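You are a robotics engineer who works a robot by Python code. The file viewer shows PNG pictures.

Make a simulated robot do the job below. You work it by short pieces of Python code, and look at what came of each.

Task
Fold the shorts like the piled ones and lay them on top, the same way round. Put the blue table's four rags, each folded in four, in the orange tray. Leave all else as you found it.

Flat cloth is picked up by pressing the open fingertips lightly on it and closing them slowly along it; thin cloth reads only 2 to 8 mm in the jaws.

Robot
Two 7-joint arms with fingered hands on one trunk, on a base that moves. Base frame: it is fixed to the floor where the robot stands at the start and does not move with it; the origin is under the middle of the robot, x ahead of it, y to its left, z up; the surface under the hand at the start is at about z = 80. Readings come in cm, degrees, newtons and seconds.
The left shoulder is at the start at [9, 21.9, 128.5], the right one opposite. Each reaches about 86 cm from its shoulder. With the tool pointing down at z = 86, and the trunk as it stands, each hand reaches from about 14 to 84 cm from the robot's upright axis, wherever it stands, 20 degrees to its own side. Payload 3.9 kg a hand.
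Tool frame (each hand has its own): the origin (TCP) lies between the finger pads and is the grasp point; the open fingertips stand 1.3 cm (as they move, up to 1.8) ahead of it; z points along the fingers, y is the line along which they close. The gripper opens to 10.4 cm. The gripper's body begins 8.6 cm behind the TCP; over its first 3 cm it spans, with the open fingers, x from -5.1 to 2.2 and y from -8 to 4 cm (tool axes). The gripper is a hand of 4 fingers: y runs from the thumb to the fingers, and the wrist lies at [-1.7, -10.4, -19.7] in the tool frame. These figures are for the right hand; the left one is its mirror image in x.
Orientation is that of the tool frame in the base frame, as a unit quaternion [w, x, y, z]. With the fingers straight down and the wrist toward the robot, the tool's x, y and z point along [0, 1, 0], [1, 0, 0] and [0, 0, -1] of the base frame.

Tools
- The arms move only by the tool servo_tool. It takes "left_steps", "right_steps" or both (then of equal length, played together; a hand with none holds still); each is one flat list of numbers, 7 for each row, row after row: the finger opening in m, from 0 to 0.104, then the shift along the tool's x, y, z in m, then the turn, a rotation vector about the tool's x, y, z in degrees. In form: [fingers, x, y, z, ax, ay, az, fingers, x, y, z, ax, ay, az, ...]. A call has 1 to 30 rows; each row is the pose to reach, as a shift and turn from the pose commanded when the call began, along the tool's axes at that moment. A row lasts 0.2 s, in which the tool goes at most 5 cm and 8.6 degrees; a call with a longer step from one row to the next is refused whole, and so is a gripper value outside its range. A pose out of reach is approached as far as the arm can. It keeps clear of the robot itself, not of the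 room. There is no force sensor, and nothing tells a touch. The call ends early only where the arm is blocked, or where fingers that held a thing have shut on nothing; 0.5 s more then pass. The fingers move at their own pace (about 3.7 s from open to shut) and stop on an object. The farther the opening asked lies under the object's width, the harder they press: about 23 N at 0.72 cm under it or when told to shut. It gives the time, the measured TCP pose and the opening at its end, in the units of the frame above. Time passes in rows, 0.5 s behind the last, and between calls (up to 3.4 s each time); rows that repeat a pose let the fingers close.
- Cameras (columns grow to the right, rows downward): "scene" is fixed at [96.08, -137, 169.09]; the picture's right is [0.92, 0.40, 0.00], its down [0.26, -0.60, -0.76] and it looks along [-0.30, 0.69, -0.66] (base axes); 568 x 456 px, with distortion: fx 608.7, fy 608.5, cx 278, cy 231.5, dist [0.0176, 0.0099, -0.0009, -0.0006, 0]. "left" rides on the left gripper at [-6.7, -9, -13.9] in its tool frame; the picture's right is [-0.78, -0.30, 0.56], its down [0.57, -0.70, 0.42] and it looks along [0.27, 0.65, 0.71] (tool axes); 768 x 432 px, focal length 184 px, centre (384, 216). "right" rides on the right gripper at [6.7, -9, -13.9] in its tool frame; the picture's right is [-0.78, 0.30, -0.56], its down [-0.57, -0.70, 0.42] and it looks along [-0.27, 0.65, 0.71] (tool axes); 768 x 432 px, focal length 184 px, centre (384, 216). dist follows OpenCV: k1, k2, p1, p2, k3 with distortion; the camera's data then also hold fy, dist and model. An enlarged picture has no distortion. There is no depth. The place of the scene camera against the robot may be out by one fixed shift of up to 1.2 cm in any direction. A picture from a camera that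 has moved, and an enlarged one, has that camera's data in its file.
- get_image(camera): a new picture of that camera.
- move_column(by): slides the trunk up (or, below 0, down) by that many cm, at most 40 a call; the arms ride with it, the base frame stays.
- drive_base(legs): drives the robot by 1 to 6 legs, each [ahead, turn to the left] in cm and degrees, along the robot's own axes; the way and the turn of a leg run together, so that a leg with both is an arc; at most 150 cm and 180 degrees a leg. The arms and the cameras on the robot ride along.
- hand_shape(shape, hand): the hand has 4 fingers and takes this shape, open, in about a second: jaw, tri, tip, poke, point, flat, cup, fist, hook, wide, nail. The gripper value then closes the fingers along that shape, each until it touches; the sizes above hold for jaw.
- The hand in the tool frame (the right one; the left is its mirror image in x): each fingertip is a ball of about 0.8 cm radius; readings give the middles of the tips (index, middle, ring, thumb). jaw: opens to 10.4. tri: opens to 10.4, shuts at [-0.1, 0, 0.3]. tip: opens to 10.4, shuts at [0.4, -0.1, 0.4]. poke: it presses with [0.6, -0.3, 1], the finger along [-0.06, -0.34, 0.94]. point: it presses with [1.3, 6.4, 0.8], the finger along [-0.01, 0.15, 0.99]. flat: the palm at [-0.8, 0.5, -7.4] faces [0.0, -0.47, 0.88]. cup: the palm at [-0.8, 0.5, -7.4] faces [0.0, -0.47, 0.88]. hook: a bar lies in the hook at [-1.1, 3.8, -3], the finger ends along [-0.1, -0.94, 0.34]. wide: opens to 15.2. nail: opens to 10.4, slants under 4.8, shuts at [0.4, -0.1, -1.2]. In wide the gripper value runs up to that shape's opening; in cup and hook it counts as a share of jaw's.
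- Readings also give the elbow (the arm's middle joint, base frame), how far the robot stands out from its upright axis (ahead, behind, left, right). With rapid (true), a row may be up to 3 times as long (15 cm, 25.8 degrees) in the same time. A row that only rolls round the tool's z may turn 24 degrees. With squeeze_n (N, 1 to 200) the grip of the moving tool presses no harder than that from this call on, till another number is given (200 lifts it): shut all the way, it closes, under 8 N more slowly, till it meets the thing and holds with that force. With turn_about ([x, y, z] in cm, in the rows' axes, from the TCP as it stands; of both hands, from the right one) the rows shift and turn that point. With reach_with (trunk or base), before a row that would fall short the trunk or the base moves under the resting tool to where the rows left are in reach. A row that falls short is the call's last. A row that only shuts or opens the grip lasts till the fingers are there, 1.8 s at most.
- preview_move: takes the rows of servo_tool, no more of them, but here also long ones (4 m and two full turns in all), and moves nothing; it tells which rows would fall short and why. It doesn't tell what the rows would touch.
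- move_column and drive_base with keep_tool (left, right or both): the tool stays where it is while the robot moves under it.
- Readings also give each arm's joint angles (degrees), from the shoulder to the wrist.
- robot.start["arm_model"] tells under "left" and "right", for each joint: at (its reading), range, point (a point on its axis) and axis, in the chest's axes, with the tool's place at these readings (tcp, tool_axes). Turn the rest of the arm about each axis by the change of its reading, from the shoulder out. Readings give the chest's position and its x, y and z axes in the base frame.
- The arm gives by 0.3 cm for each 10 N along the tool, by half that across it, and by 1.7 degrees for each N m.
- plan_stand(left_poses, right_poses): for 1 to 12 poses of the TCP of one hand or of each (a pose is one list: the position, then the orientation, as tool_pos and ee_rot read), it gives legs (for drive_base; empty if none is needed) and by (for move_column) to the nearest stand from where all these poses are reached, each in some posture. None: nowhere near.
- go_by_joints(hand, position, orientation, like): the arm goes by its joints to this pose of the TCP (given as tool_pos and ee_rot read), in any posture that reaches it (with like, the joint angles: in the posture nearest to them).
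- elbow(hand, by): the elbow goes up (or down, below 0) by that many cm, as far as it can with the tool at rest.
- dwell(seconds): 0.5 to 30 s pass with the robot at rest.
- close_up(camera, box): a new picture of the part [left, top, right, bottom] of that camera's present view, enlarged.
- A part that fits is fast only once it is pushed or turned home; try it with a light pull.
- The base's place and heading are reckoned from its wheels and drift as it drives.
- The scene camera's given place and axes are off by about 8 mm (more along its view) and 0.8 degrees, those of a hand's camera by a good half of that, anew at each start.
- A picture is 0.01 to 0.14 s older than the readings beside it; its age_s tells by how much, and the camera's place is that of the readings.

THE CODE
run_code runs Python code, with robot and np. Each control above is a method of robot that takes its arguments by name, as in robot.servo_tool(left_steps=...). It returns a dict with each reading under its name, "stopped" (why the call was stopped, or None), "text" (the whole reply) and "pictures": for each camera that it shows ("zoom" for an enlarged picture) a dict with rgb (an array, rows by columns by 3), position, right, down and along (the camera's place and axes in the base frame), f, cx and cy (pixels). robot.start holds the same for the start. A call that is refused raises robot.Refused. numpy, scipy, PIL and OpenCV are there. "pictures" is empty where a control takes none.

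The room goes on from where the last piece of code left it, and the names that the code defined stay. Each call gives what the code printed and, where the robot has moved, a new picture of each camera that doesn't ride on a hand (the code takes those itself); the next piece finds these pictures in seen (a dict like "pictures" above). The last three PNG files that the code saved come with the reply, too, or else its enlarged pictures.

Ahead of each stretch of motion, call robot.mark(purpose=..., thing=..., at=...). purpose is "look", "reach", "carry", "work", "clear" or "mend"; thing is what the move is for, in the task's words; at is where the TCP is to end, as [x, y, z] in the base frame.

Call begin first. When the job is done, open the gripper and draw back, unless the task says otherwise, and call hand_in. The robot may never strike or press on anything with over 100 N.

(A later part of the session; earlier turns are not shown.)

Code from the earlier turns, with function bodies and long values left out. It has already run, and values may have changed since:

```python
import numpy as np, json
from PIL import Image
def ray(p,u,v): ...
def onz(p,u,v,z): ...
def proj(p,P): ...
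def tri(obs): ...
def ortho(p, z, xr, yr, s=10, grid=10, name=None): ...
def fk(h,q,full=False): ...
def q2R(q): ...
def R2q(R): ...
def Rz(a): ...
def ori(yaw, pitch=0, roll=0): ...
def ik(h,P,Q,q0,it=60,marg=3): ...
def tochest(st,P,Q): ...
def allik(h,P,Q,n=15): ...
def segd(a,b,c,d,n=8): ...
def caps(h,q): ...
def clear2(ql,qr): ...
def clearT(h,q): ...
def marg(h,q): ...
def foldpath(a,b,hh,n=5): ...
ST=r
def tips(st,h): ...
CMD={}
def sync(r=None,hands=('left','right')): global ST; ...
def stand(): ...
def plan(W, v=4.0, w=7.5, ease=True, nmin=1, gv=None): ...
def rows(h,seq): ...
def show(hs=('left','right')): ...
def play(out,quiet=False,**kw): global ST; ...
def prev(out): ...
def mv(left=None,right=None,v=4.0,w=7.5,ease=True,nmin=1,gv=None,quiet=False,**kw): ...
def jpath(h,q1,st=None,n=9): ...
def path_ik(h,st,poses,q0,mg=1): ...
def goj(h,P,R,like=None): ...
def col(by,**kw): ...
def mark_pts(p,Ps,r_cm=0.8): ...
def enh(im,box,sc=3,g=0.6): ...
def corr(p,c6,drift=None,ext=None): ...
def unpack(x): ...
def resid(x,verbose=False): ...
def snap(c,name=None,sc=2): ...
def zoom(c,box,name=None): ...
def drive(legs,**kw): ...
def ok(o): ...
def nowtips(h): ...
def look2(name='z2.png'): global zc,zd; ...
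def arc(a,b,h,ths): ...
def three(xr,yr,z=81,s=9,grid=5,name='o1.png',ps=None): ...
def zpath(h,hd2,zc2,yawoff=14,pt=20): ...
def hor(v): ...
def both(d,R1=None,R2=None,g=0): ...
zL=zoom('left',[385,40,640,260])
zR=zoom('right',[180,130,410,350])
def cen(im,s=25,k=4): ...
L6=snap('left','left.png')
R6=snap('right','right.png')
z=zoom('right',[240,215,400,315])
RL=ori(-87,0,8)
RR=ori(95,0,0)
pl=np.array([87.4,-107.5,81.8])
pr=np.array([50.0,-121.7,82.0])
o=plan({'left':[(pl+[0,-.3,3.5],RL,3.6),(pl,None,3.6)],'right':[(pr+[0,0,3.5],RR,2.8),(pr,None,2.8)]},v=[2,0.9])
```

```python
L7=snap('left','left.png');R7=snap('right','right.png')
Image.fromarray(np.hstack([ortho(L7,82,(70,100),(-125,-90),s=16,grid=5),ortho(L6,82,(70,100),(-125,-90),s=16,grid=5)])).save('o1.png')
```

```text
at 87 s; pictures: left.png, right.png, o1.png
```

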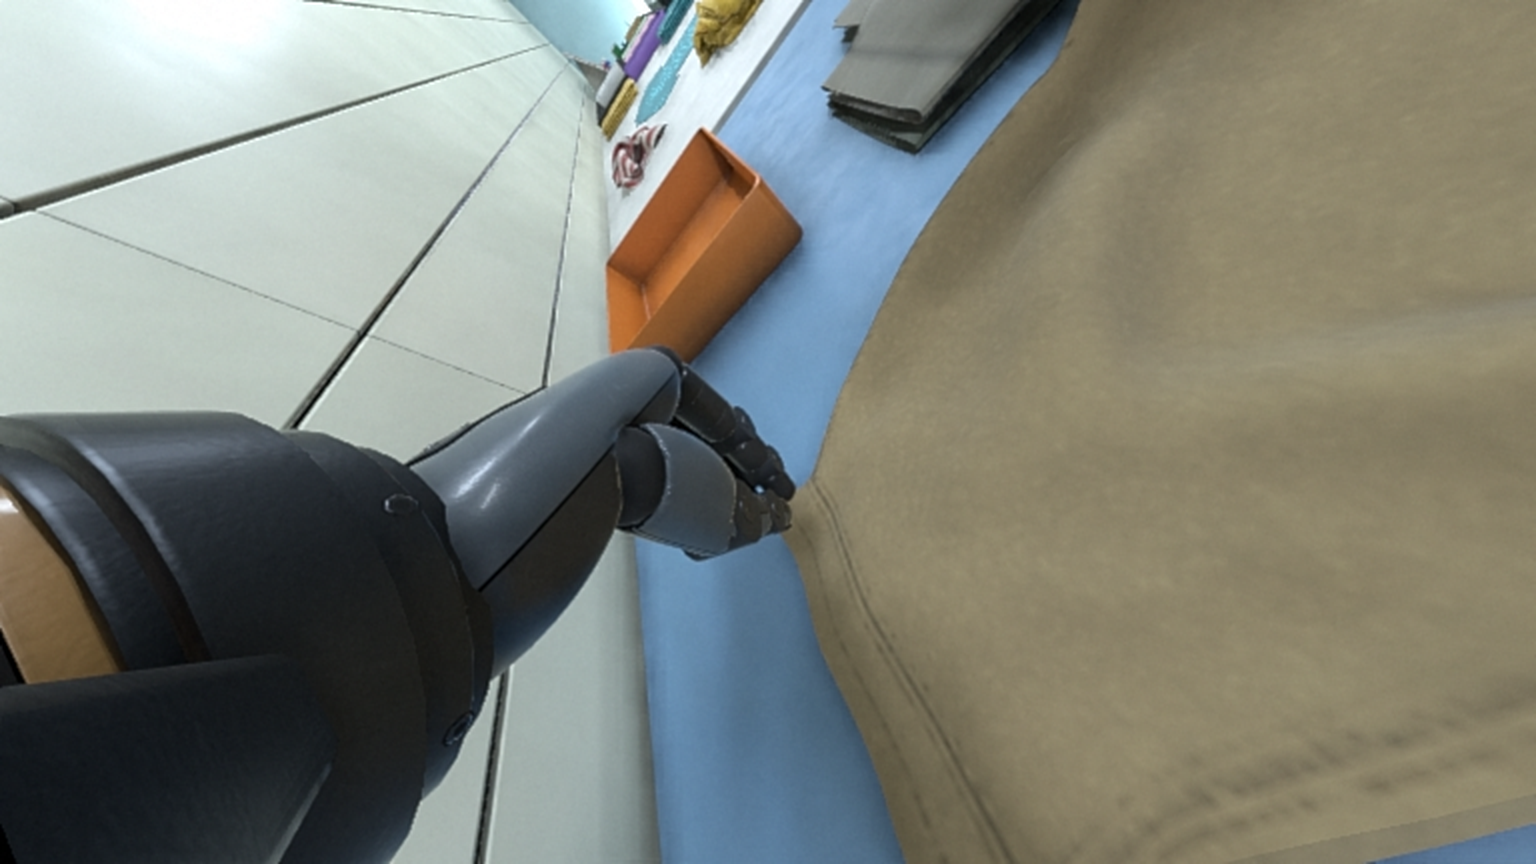

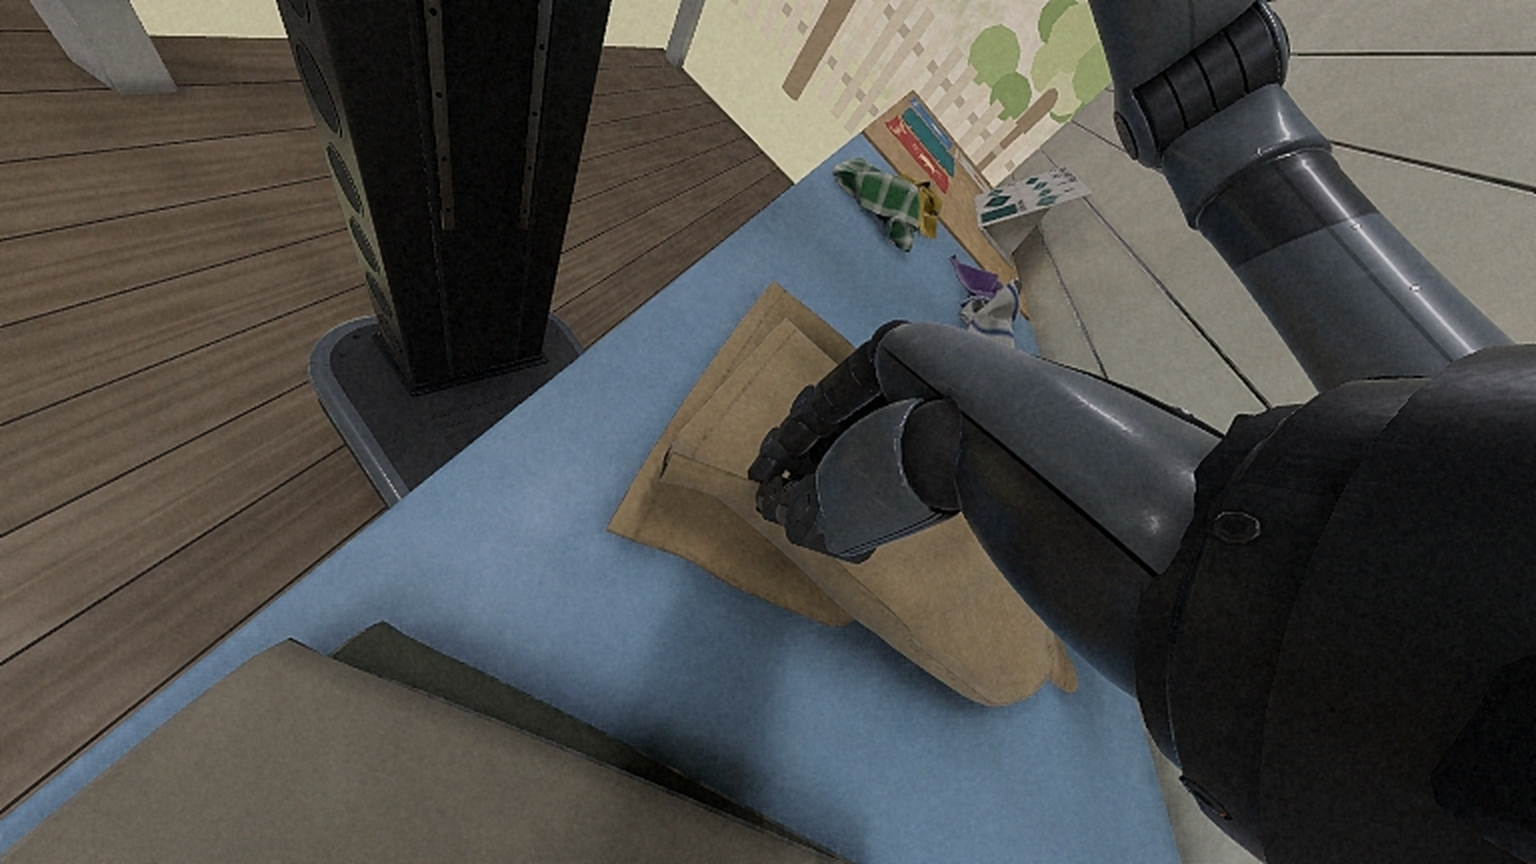

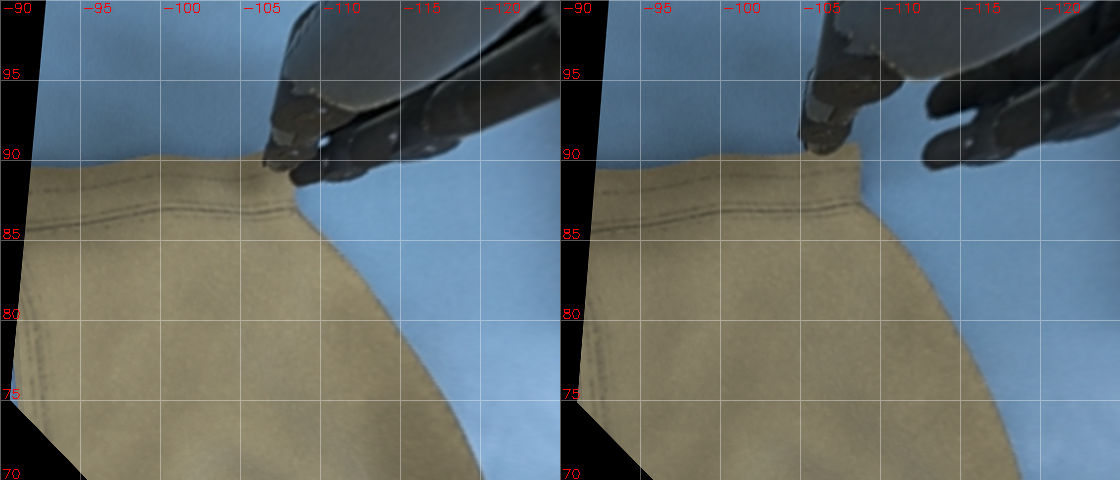

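```python
RL=ori(-90,-2,4)
pl=np.array([88.2,-107.9,81.3])
o=plan({'left':[(pl+[0,-.3,4],RL,4.4),(pl,None,4.4)]},v=[1.0,0.9],gv=0.55)
if ok(o):
    play(o); look2('z1.png')
    mv(left=[(pl-2.1*hor(RL[:,1])-[0,0,.1],None,0),(None,None,0)],v=0.25,gv=0.4,ease=False)
    print(ST['left_fingertips']); look2()
```

```text
left [88.21, -107.94, 81.53] err [ 0.01 -0.04  0.23] rot 0.3 gap 4.4 q [67, 37, -64, 56, 101, -55, -50] tipz [80.98 81.05 81.56 81.32]
left [88.17, -105.92, 81.43] err [-0.03 -0.12  0.23] rot 0.2 gap 0.72 q [66, 40, -64, 59, 101, -55, -51] tipz [81.04 81.14 81.55 81.47]
[[-0.8, 1.23, 0.29], [1.0, 0.98, 0.33], [3.0, 0.78, 0.07], [-0.01, -0.26, -0.03]]
at 95 s; pictures: scene, z1.png, z2.png
```

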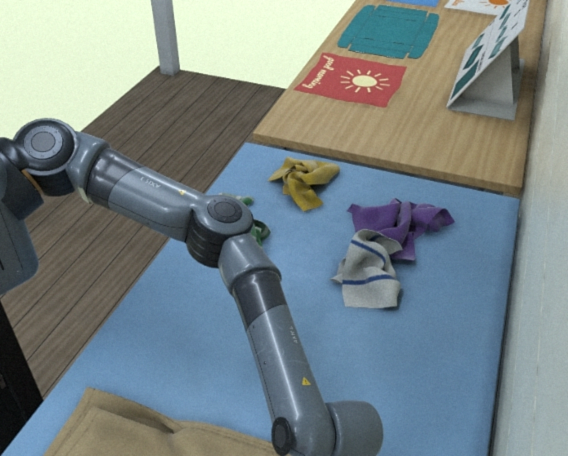

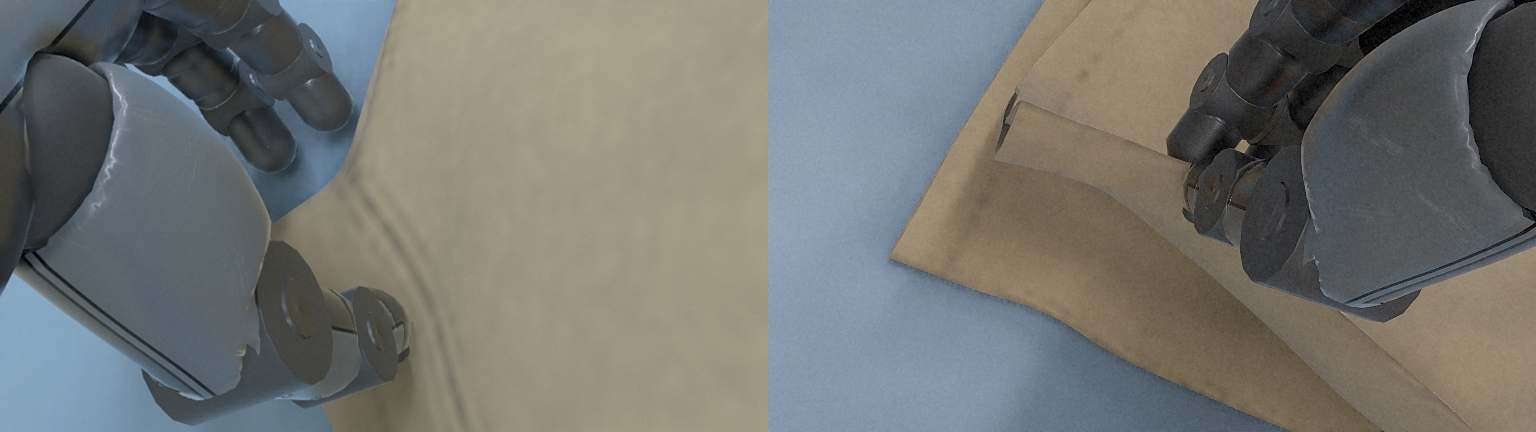

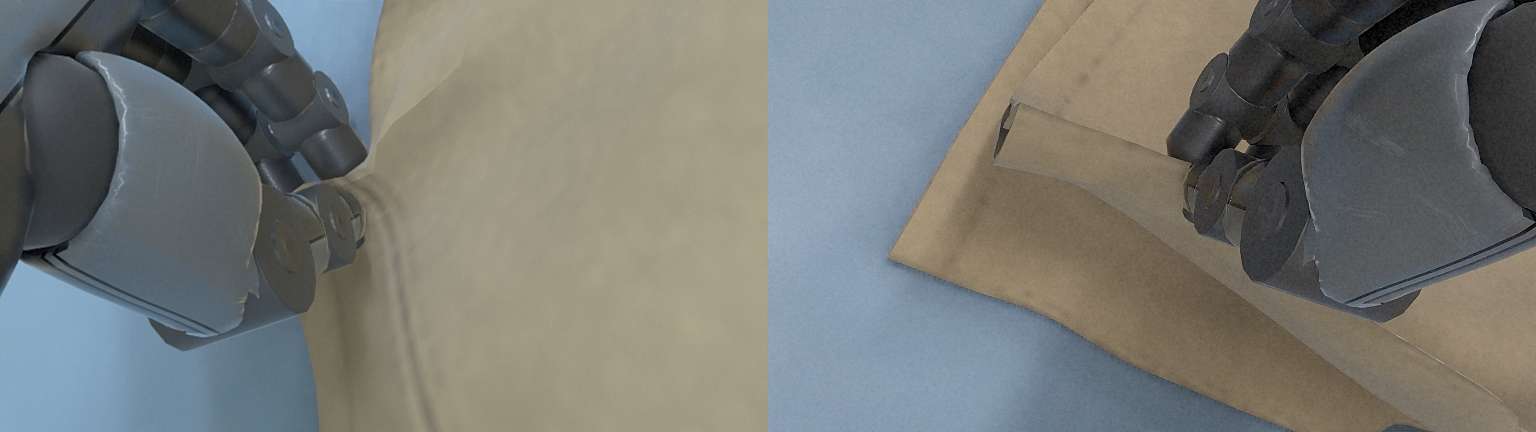

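```python
robot.mark(purpose='mend',thing='shorts',at=[86.5,-103,119])
good=None
for rl,pr_,rr in [(10,10,10),(15,20,20),(20,30,20),(20,30,30)]:
    WL=[([88,-104.5,89],None,0),([87.3,-103,103],ori(-87,0,rl),0),([86.8,-103,119.5],ori(-87,10,rl),0)]
    WR=[([49.7,-116,95],None,0),([48.6,-111,111],ori(95,pr_/2,rr),0),([47.7,-108,129],ori(95,pr_,rr),0)]
    o=plan({'left':WL,'right':WR},v=3)
    if ok(o): good=o;print(rl,pr_,rr);break
if good:
    play(o); L6=snap('left','left.png');R6=snap('right','right.png');S6=snap('scene')
```

```text
10 10 10
left [86.75, -103.08, 119.51] err [-0.05 -0.08  0.01] rot 0.2 gap 0.56 q [88, 62, -51, 76, 112, -72, -34] tipz [119.11 119.54 120.11 119.49]
right [47.67, -108.07, 129.03] err [-0.03 -0.07  0.03] rot 0.2 gap 0.24 q [94, 57, -32, 103, 151, -90, -19] tipz [128.93 128.66 128.48 129.06]
at 101 s; pictures: scene, left.png, right.png
```

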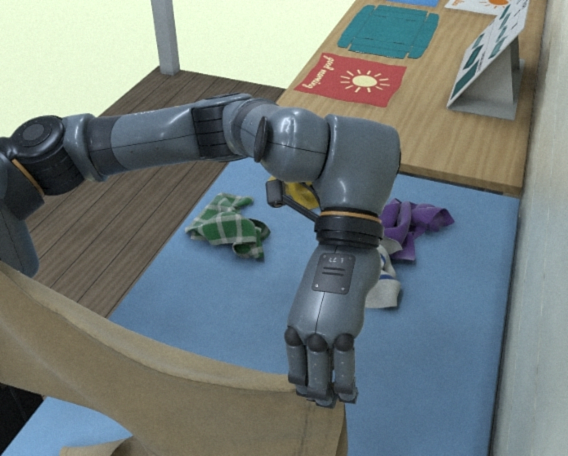

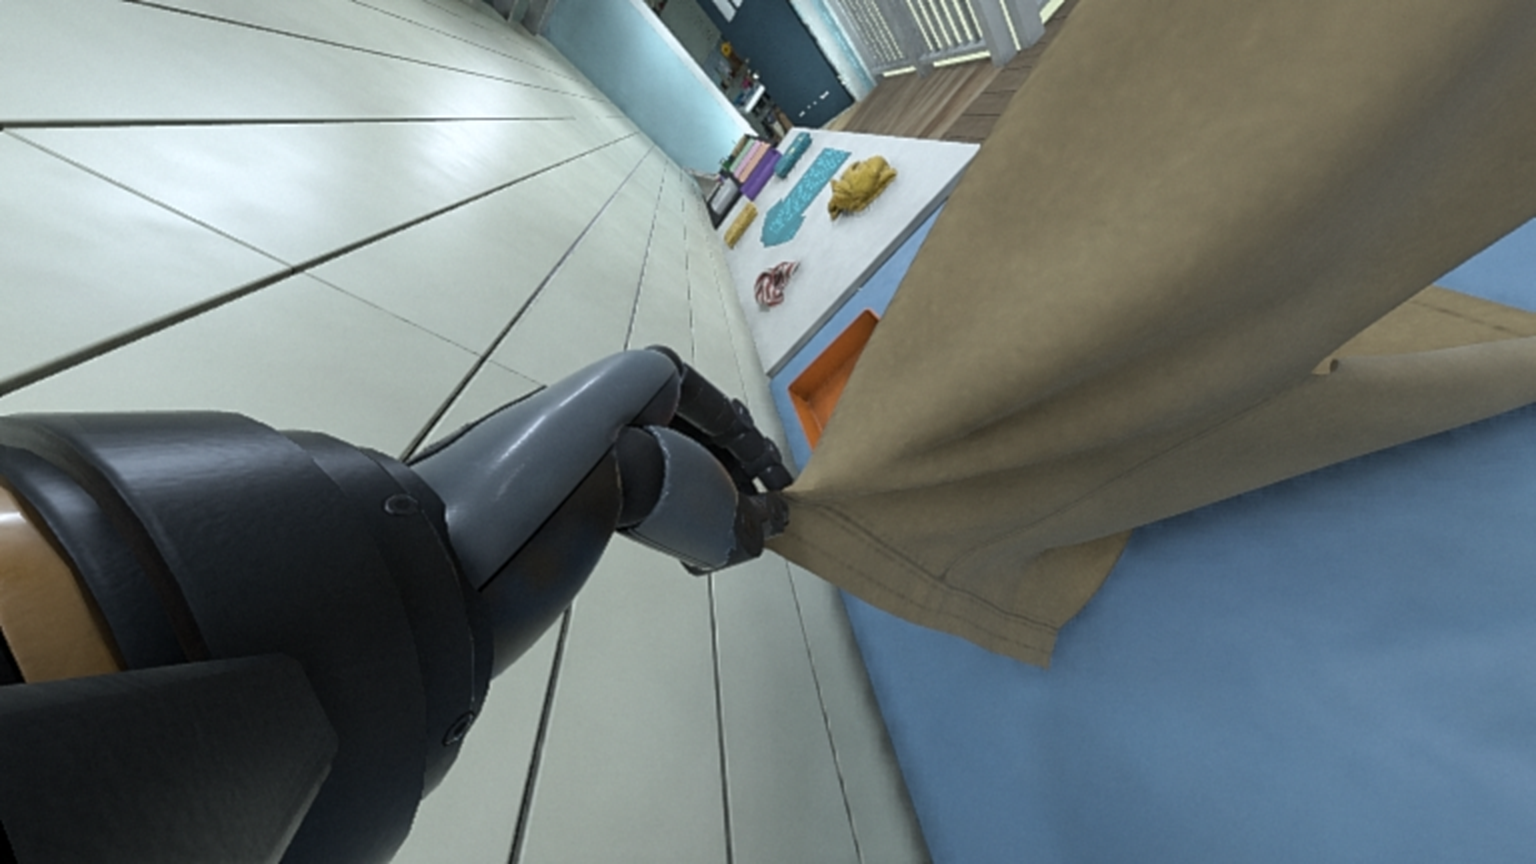

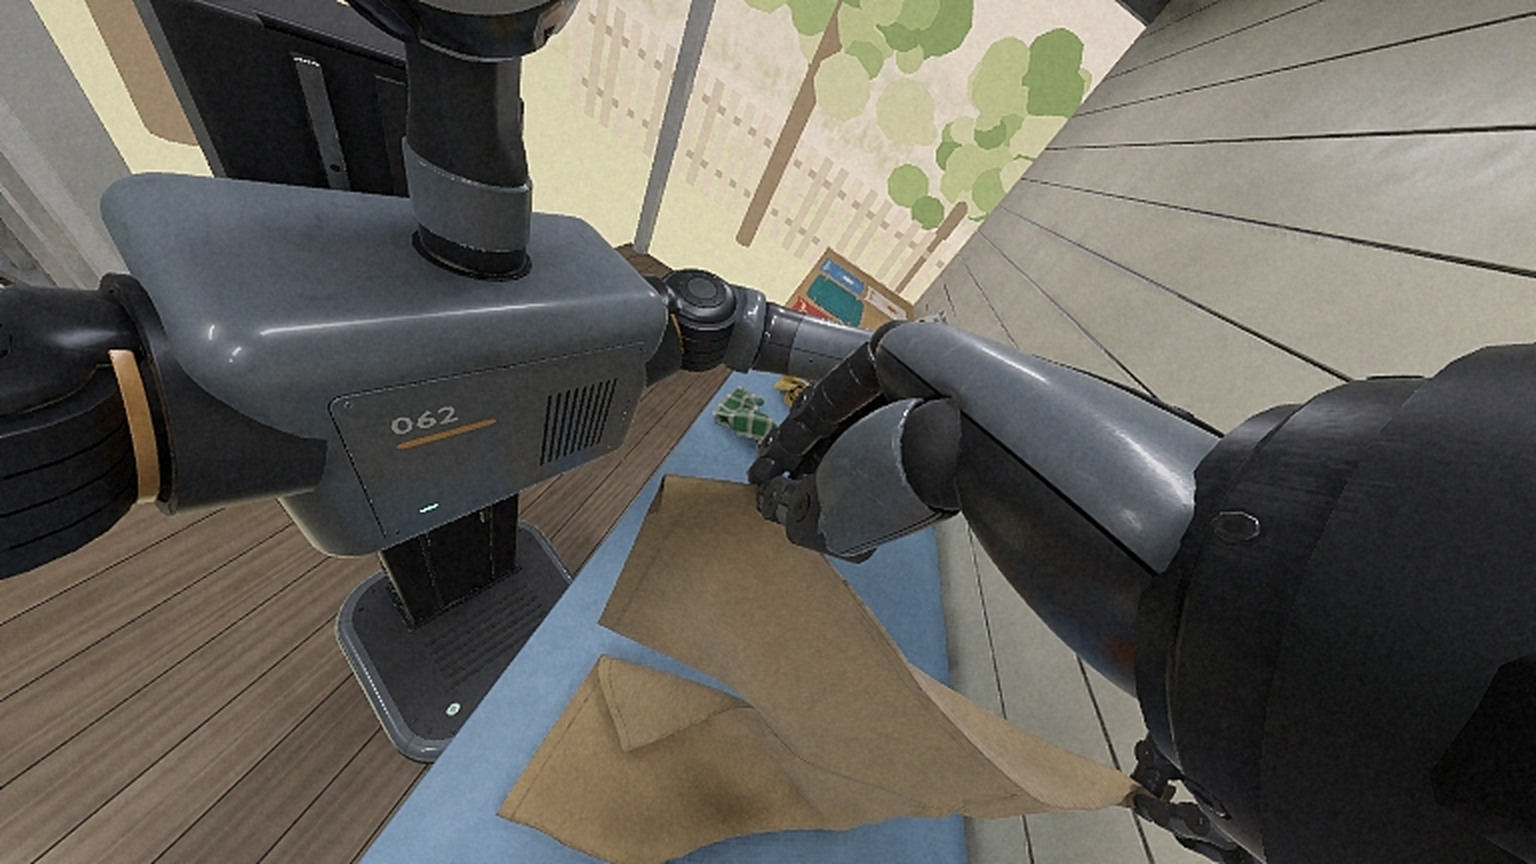

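```python
for zz in (80.7,83,86): print(zz,onz(L6,1050/2,667/2,zz).round(1),np.linalg.norm(onz(L6,1050/2,667/2,zz)-CMD['left'][0]).round(1),onz(L6,1130/2,533/2,zz).round(1))
print('crotch',tri([(L6,1315/2,372/2),(R6,752/2,706/2)]),'flap',tri([(L6,1332/2,362/2),(R6,627/2,750/2)]))
print('hem',onz(R6,499/2,815/2,80.7),onz(R6,603/2,656/2,81.5))
z=zoom('left',[420,220,620,360],'z1.png')
```

```text
80.7 [ 87.6 -99.6  80.7] 39.0 [  74.2 -107.4   80.7]
83 [ 87.2 -99.3  83. ] 36.7 [  74.3 -106.7   83. ]
86 [ 86.5 -98.8  86. ] 33.8 [  74.5 -105.8   86. ]
crotch (array([  62.09094247, -105.70691827,   97.5337434 ]), [0.3792777415590352, 0.37927774155908295]) flap (array([  54.45080613, -111.64374375,   82.99840093]), [0.486799745730184, 0.4867997457301854])
hem [  45.59706346 -119.95570244   80.7       ] [  45.85547053 -104.20442883   81.5       ]
at 102 s; pictures: z1.png
```

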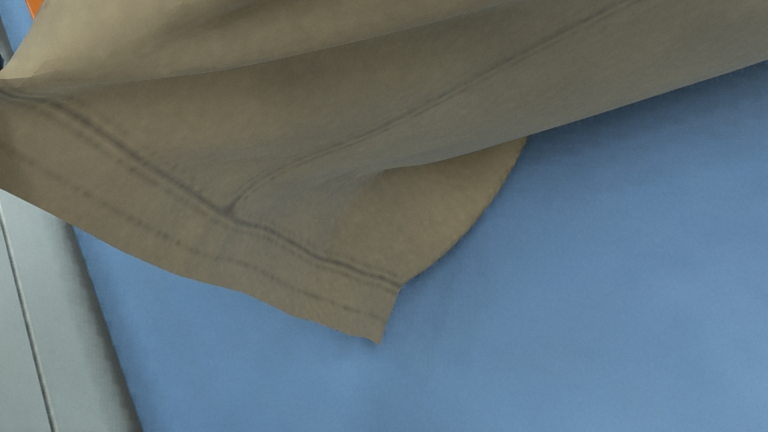

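```python
robot.mark(purpose='mend',thing='shorts',at=[89.5,-86,98.5])
WL=[([88.6,-107,121],ori(-87,12,22),0),([89.4,-101,116],ori(-87,8,22),0),([89.5,-93,107],ori(-87,0,18),0),([89.5,-85.5,98.5],ori(-87,0,12),0)]
WR=[([49,-108.5,129.5],None,0),([49.6,-102,126],None,0),([49.7,-93.5,118.5],ori(95,8,10),0),([49.7,-85.5,110],ori(95,5,10),0)]
o=plan({'left':WL,'right':WR},v=2.2)
if ok(o):
    play(o); L6=snap('left','left.png');R6=snap('right','right.png');S6=snap('scene'); three((35,100),(-130,-75),z=80.8,s=9)
```

```text
left [89.52, -85.59, 98.49] err [ 0.02 -0.09 -0.01] rot 0.4 gap 0.56 q [63, 78, -54, 84, 114, -62, -56] tipz [97.86 98.38 99.1  98.52]
right [49.77, -85.53, 110.01] err [ 0.07 -0.03  0.01] rot 0.3 gap 0.24 q [98, 28, -60, 110, 123, -59, -10] tipz [109.83 109.57 109.42 110.11]
at 107 s; pictures: scene, left.png, right.png, o1.png
```

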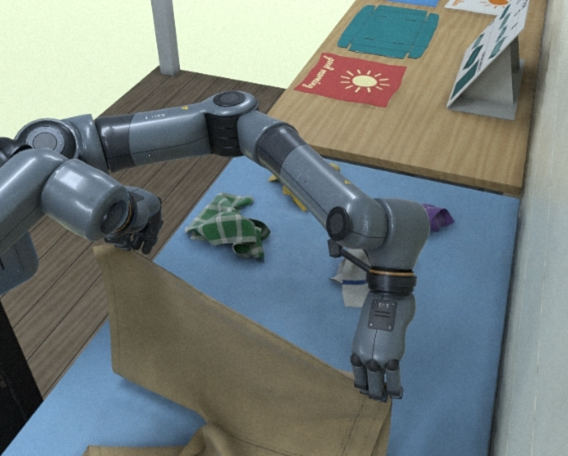

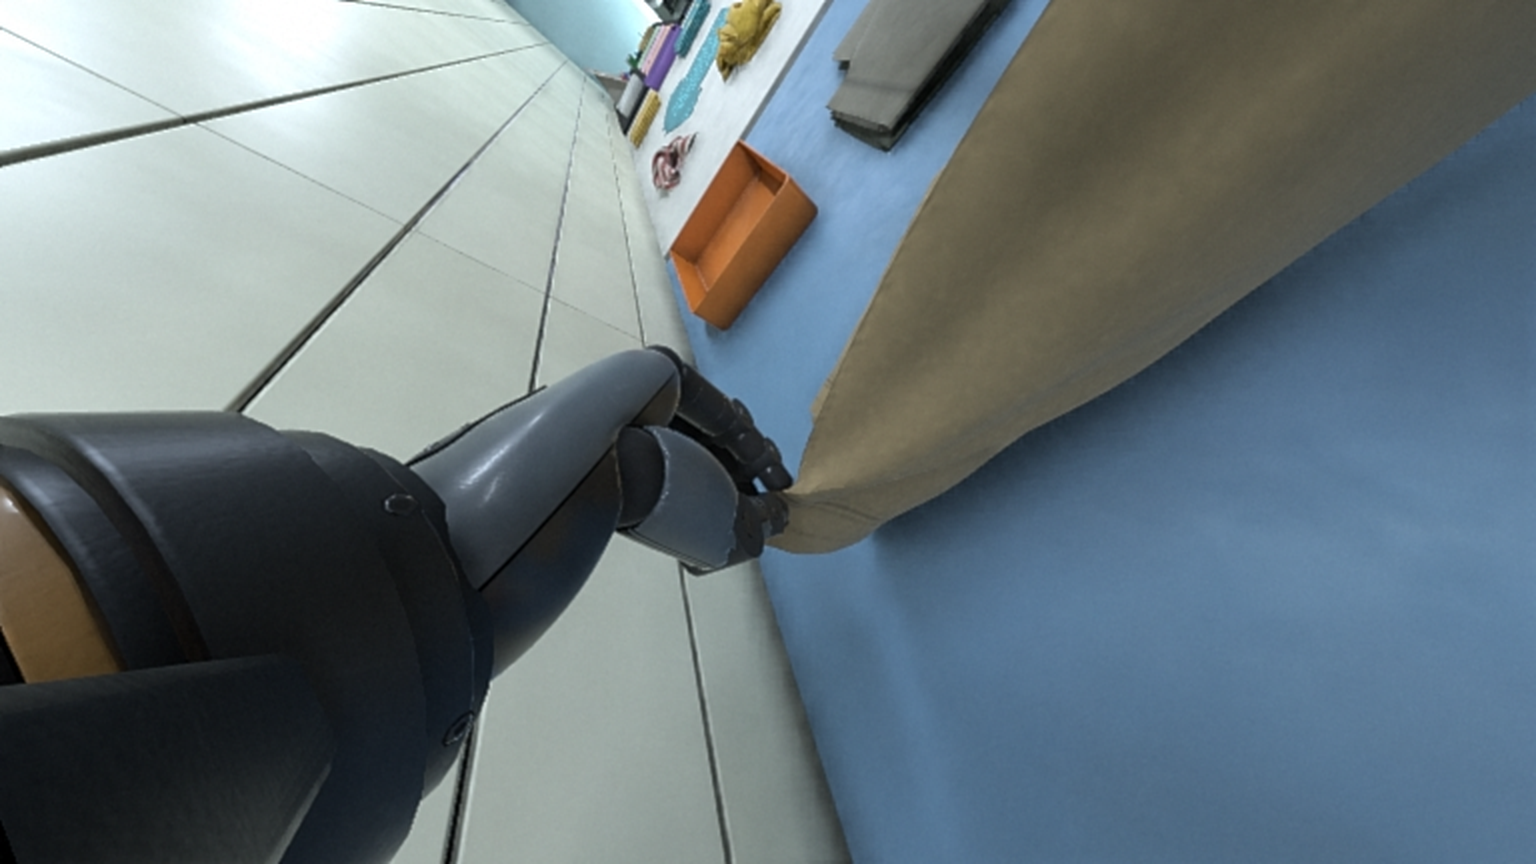

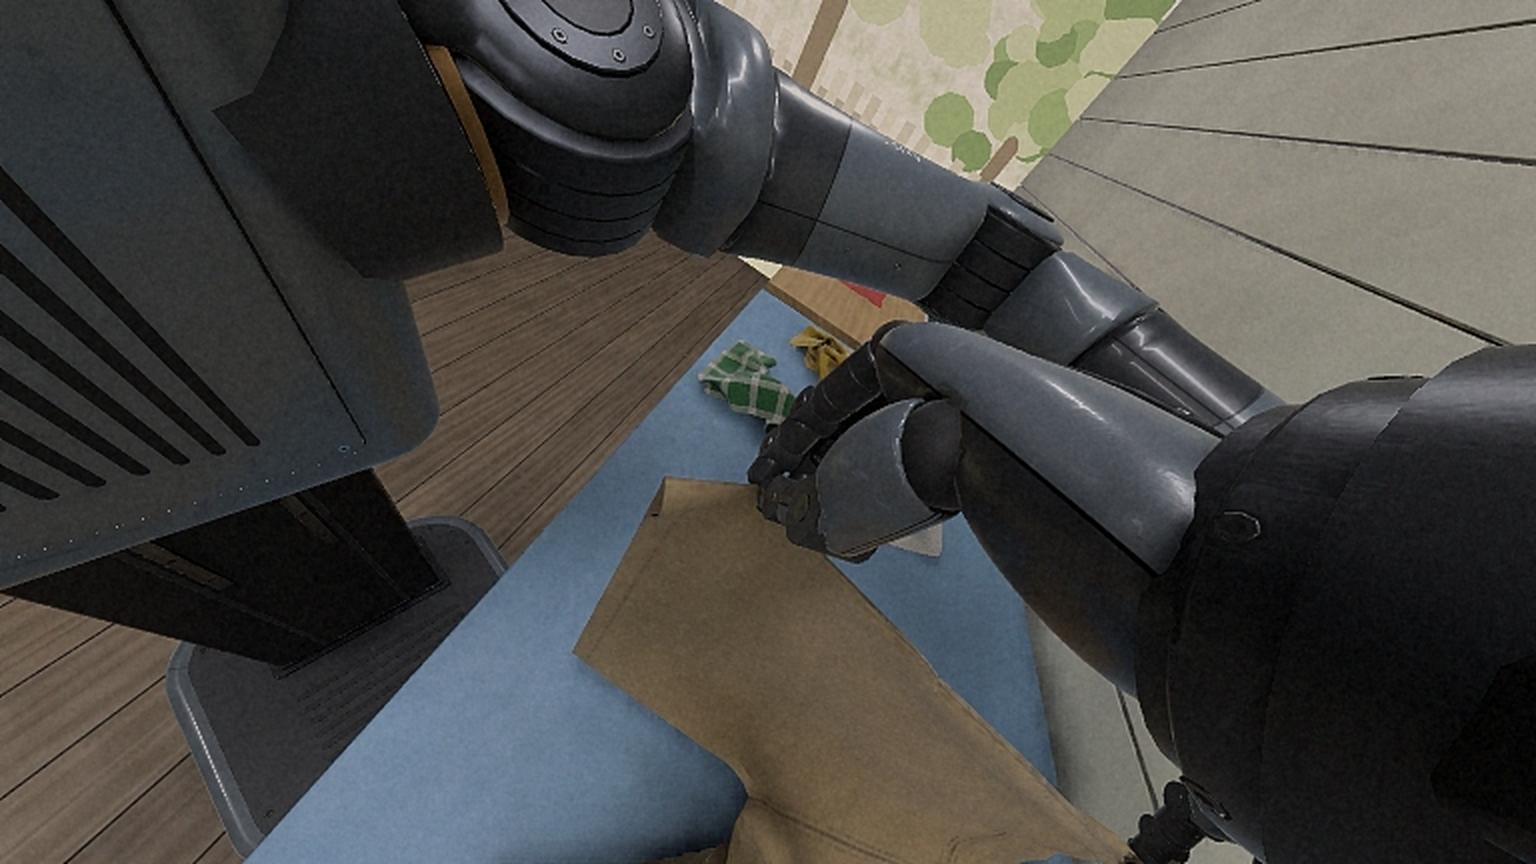

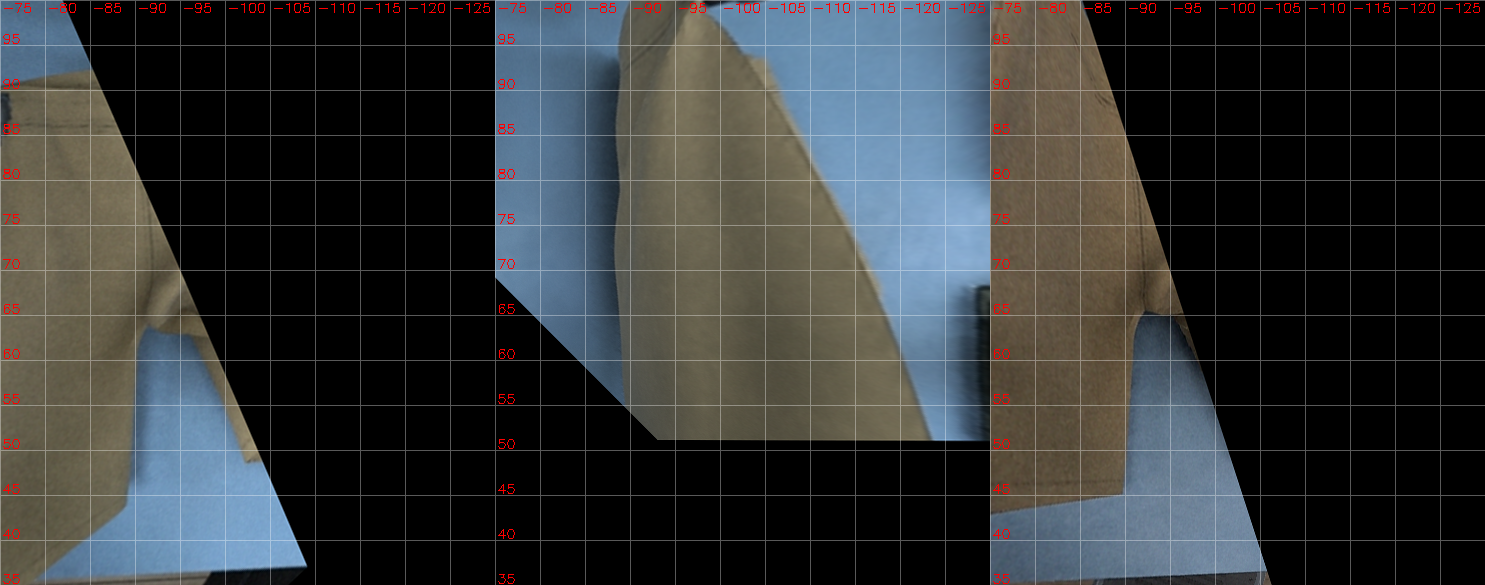

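```python
robot.mark(purpose='mend',thing='shorts',at=[48.5,-61.5,83])
drive([[0,15]],keep_tool='both'); show()
WL=[([88.8,-79,92],ori(-87,0,20),0),([88.2,-72.3,85.5],ori(-87,0,16),0)]
WR=[([49.1,-73,96.5],ori(92,5,4),0),([48.5,-60.5,83.3],ori(90,8,0),0)]
o=plan({'left':WL,'right':WR},v=2.6)
if ok(o):
    play(o); L6=snap('left','left.png');R6=snap('right','right.png');S6=snap('scene'); three((35,100),(-125,-55),z=80.8,s=7)
```

```text
[16.44, -96.34, -4.5] [ 16.52 -96.28  -4.66 114.69]
left [89.55, -85.93, 98.41] err [0. 0. 0.] rot 0.0 gap 0.56 q [76, 50, -58, 66, 108, -68, -60] tipz [97.78 98.29 99.   98.44]
right [49.76, -85.67, 109.95] err [0. 0. 0.] rot 0.0 gap 0.24 q [94, 48, -60, 123, 121, -55, -2] tipz [109.76 109.51 109.38 110.05]
left [88.2, -72.38, 85.45] err [ 0.   -0.08 -0.05] rot 0.3 gap 0.56 q [59, 58, -55, 66, 112, -61, -80] tipz [84.78 85.41 86.24 85.48]
right [48.54, -60.53, 83.25] err [ 0.04 -0.03 -0.05] rot 0.2 gap 0.16 q [89, -6, -95, 84, 61, -27, 31] tipz [82.94 83.18 83.2  83.44]
at 114 s; pictures: scene, left.png, right.png, o1.png
```

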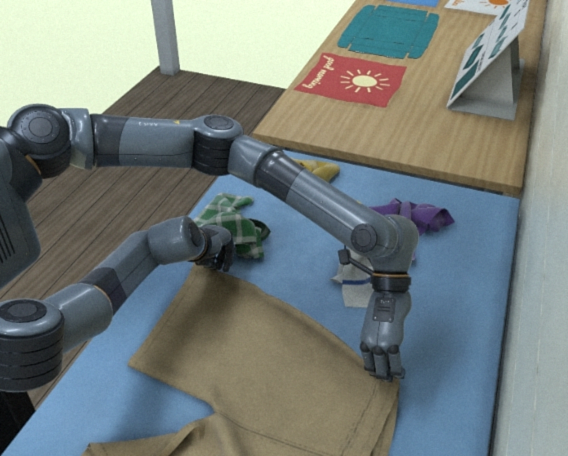

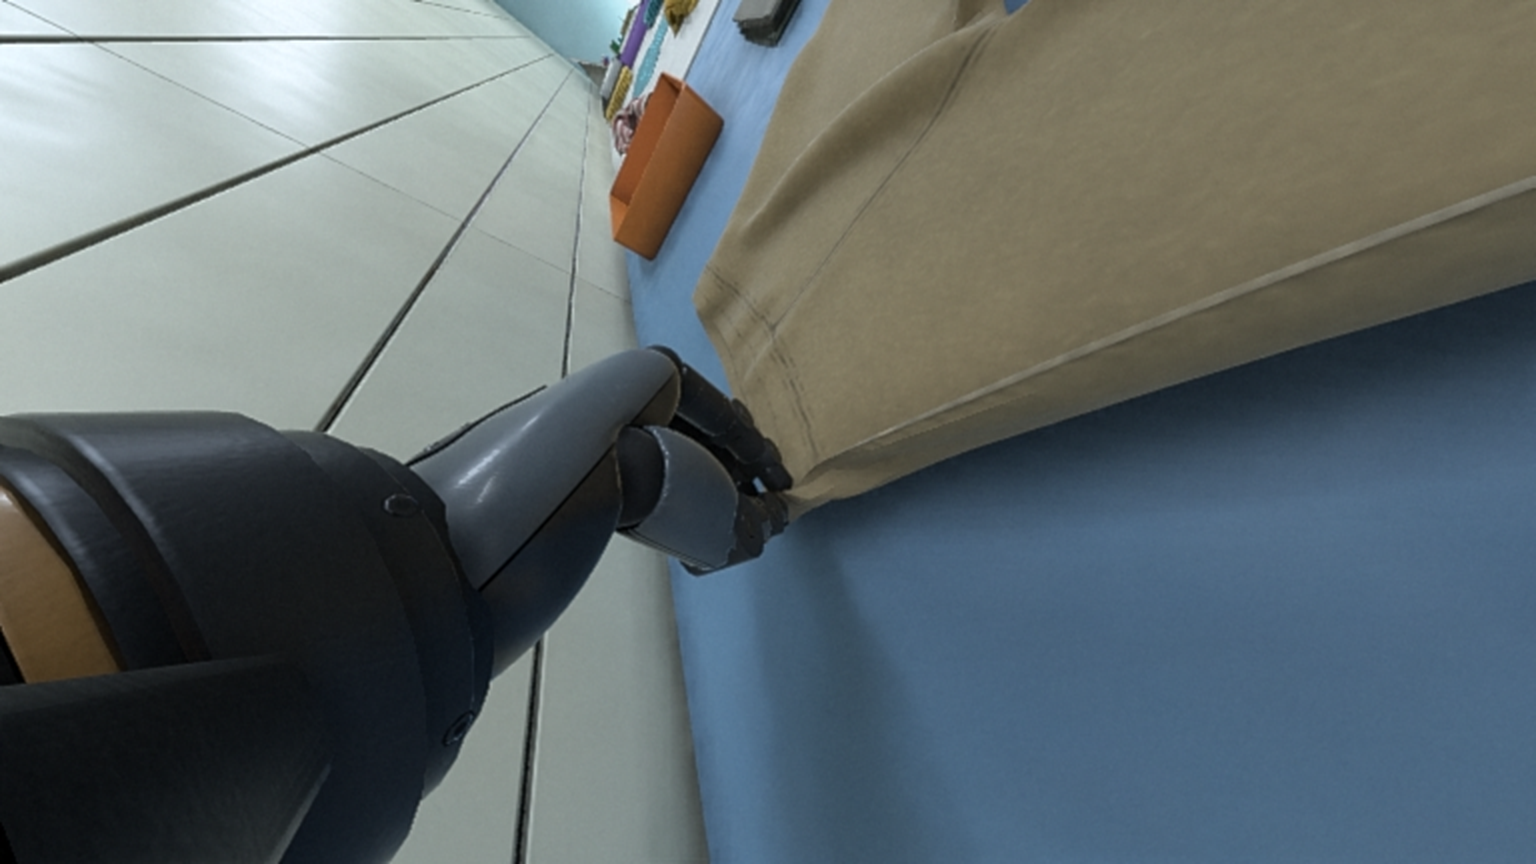

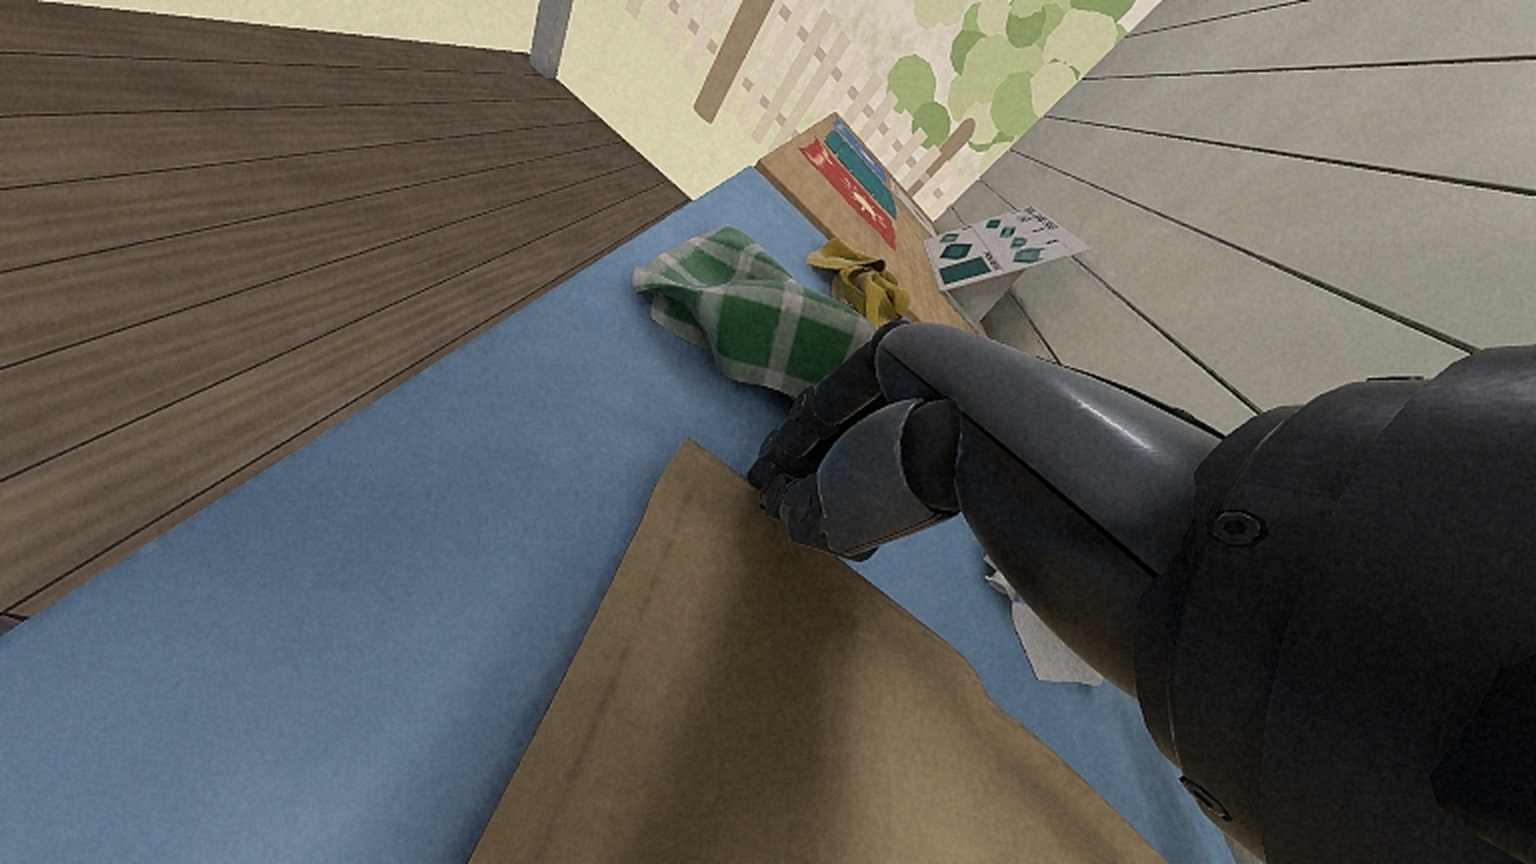

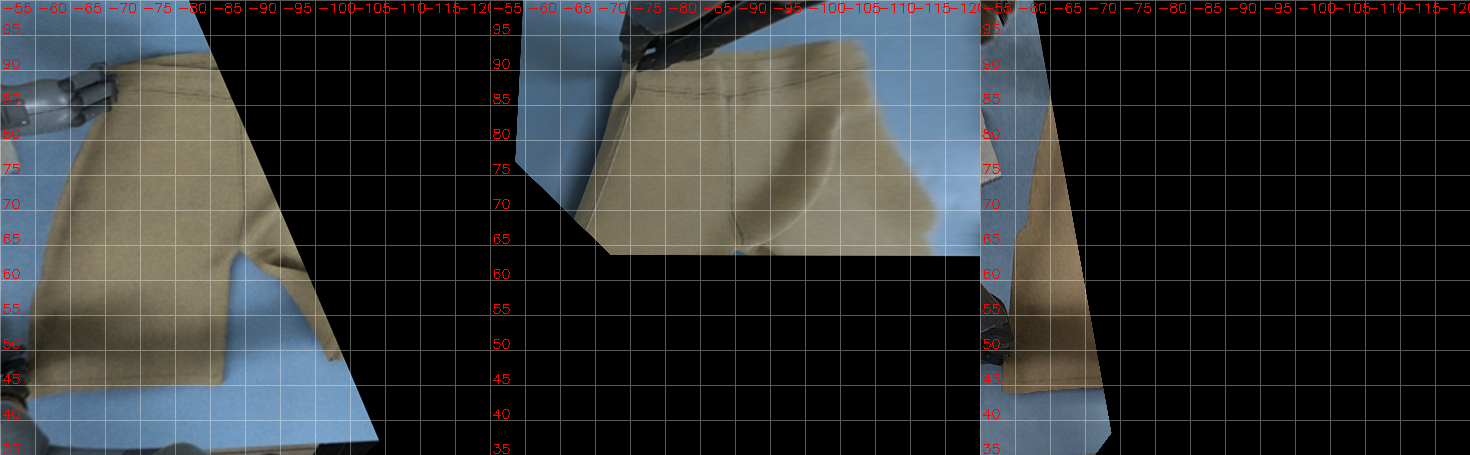

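```python
robot.mark(purpose='mend',thing='shorts',at=[54,-114,95])
o=plan({'right':[([48.5,-60.0,83.5],None,2.8),([48.7,-60.5,88],None,3.4),([54,-90,95],ori(70,5,8),3.4),([57,-116,96],ori(45,0,8),3.4)]},v=4,gv=0.55)
if ok(o):
    play(o); R6=snap('right','right.png');S6=snap('scene');L6=snap('left'); three((35,100),(-130,-70),z=81,s=8)
```

```text
right [57.08, -115.94, 96.02] err [0.08 0.06 0.02] rot 0.2 gap 3.36 q [9, 48, -1, 142, 74, -90, 6] tipz [95.66 95.49 95.5  95.78]
at 121 s; pictures: scene, right.png, o1.png
```

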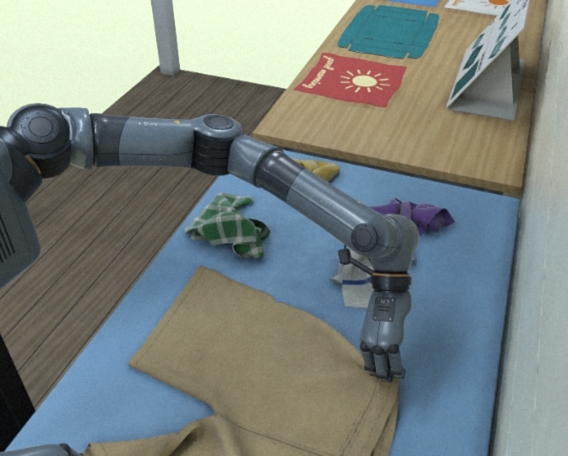

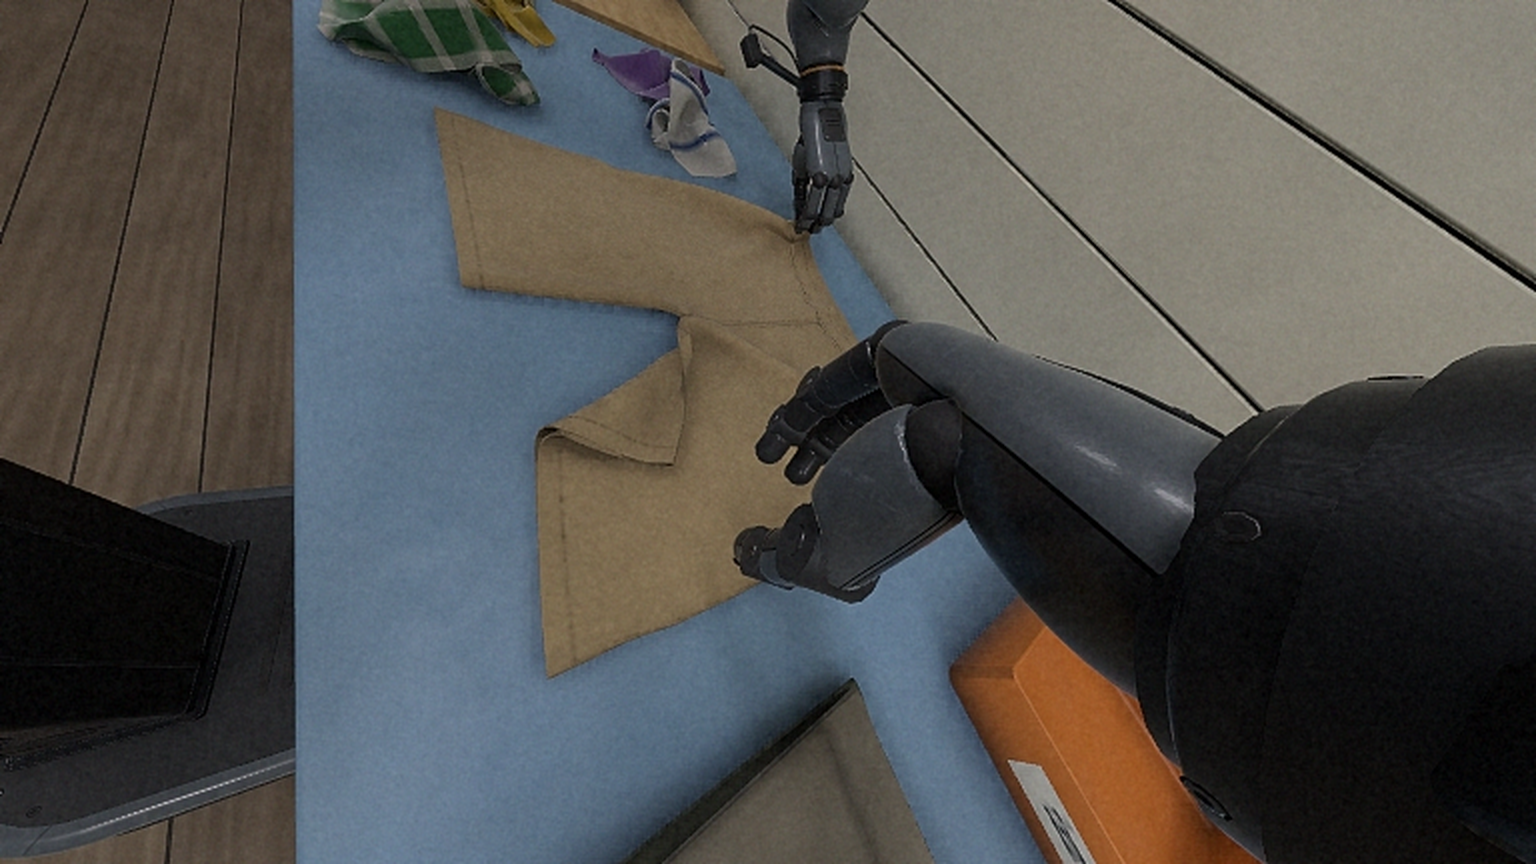

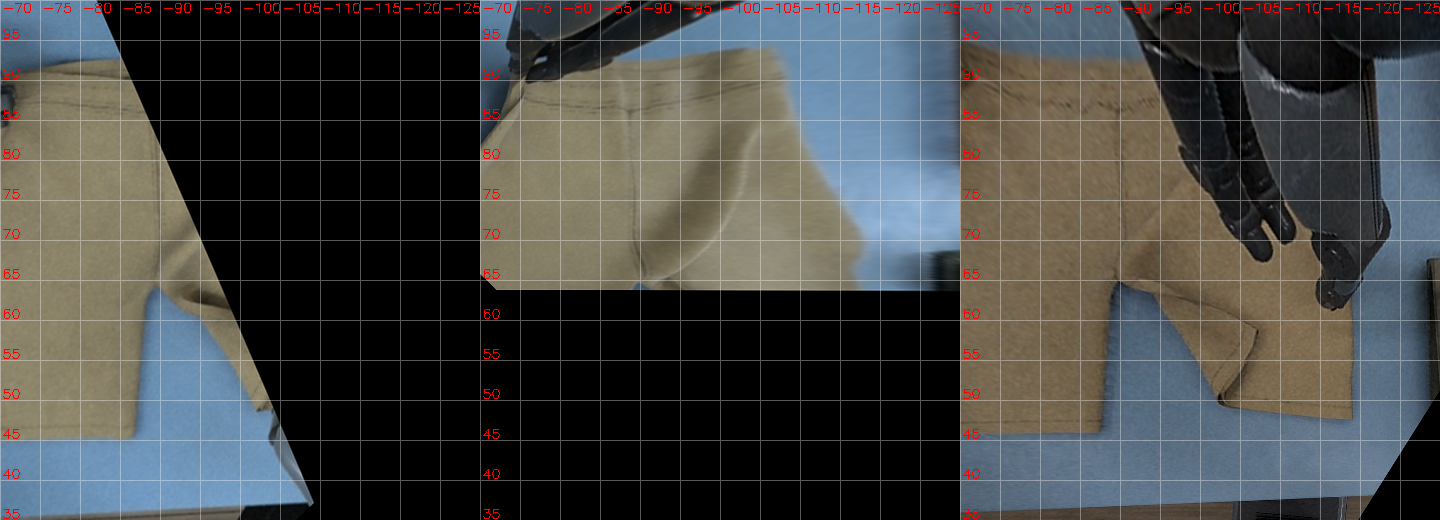

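```python
robot.mark(purpose='mend',thing='shorts',at=[57.4,-104.7,82.1])
RR=ori(110,0,3); pr=np.array([57.9,-106.2,82.15])
o=plan({'right':[(pr+[0.3,-0.8,4],RR,3.4),(pr,None,3.4)]},v=[3,0.9])
if ok(o):
    play(o); look2('z1.png')
    mv(right=[(pr+1.6*hor(RR[:,1]),None,0),(None,None,0)],v=0.25,gv=0.4,ease=False)
    print(ST['right_fingertips']); look2(); print(ST['right_elbow'])
```

```text
right [57.92, -106.19, 82.15] err [0.02 0.01 0.  ] rot 0.2 gap 3.36 q [27, 38, -33, 116, 83, -92, -54] tipz [81.72 81.72 81.93 81.89]
right [57.37, -104.68, 82.18] err [0.02 0.02 0.03] rot 0.2 gap 0.44 q [27, 37, -35, 117, 82, -92, -52] tipz [81.91 81.79 81.86 82.29]
[[0.69, 0.76, 0.31], [-1.19, 1.03, 0.33], [-2.9, 0.44, 0.18], [0.01, 0.07, -0.11]]
[36.21, -134.9, 94.6]
at 127 s; pictures: scene, z1.png, z2.png
```

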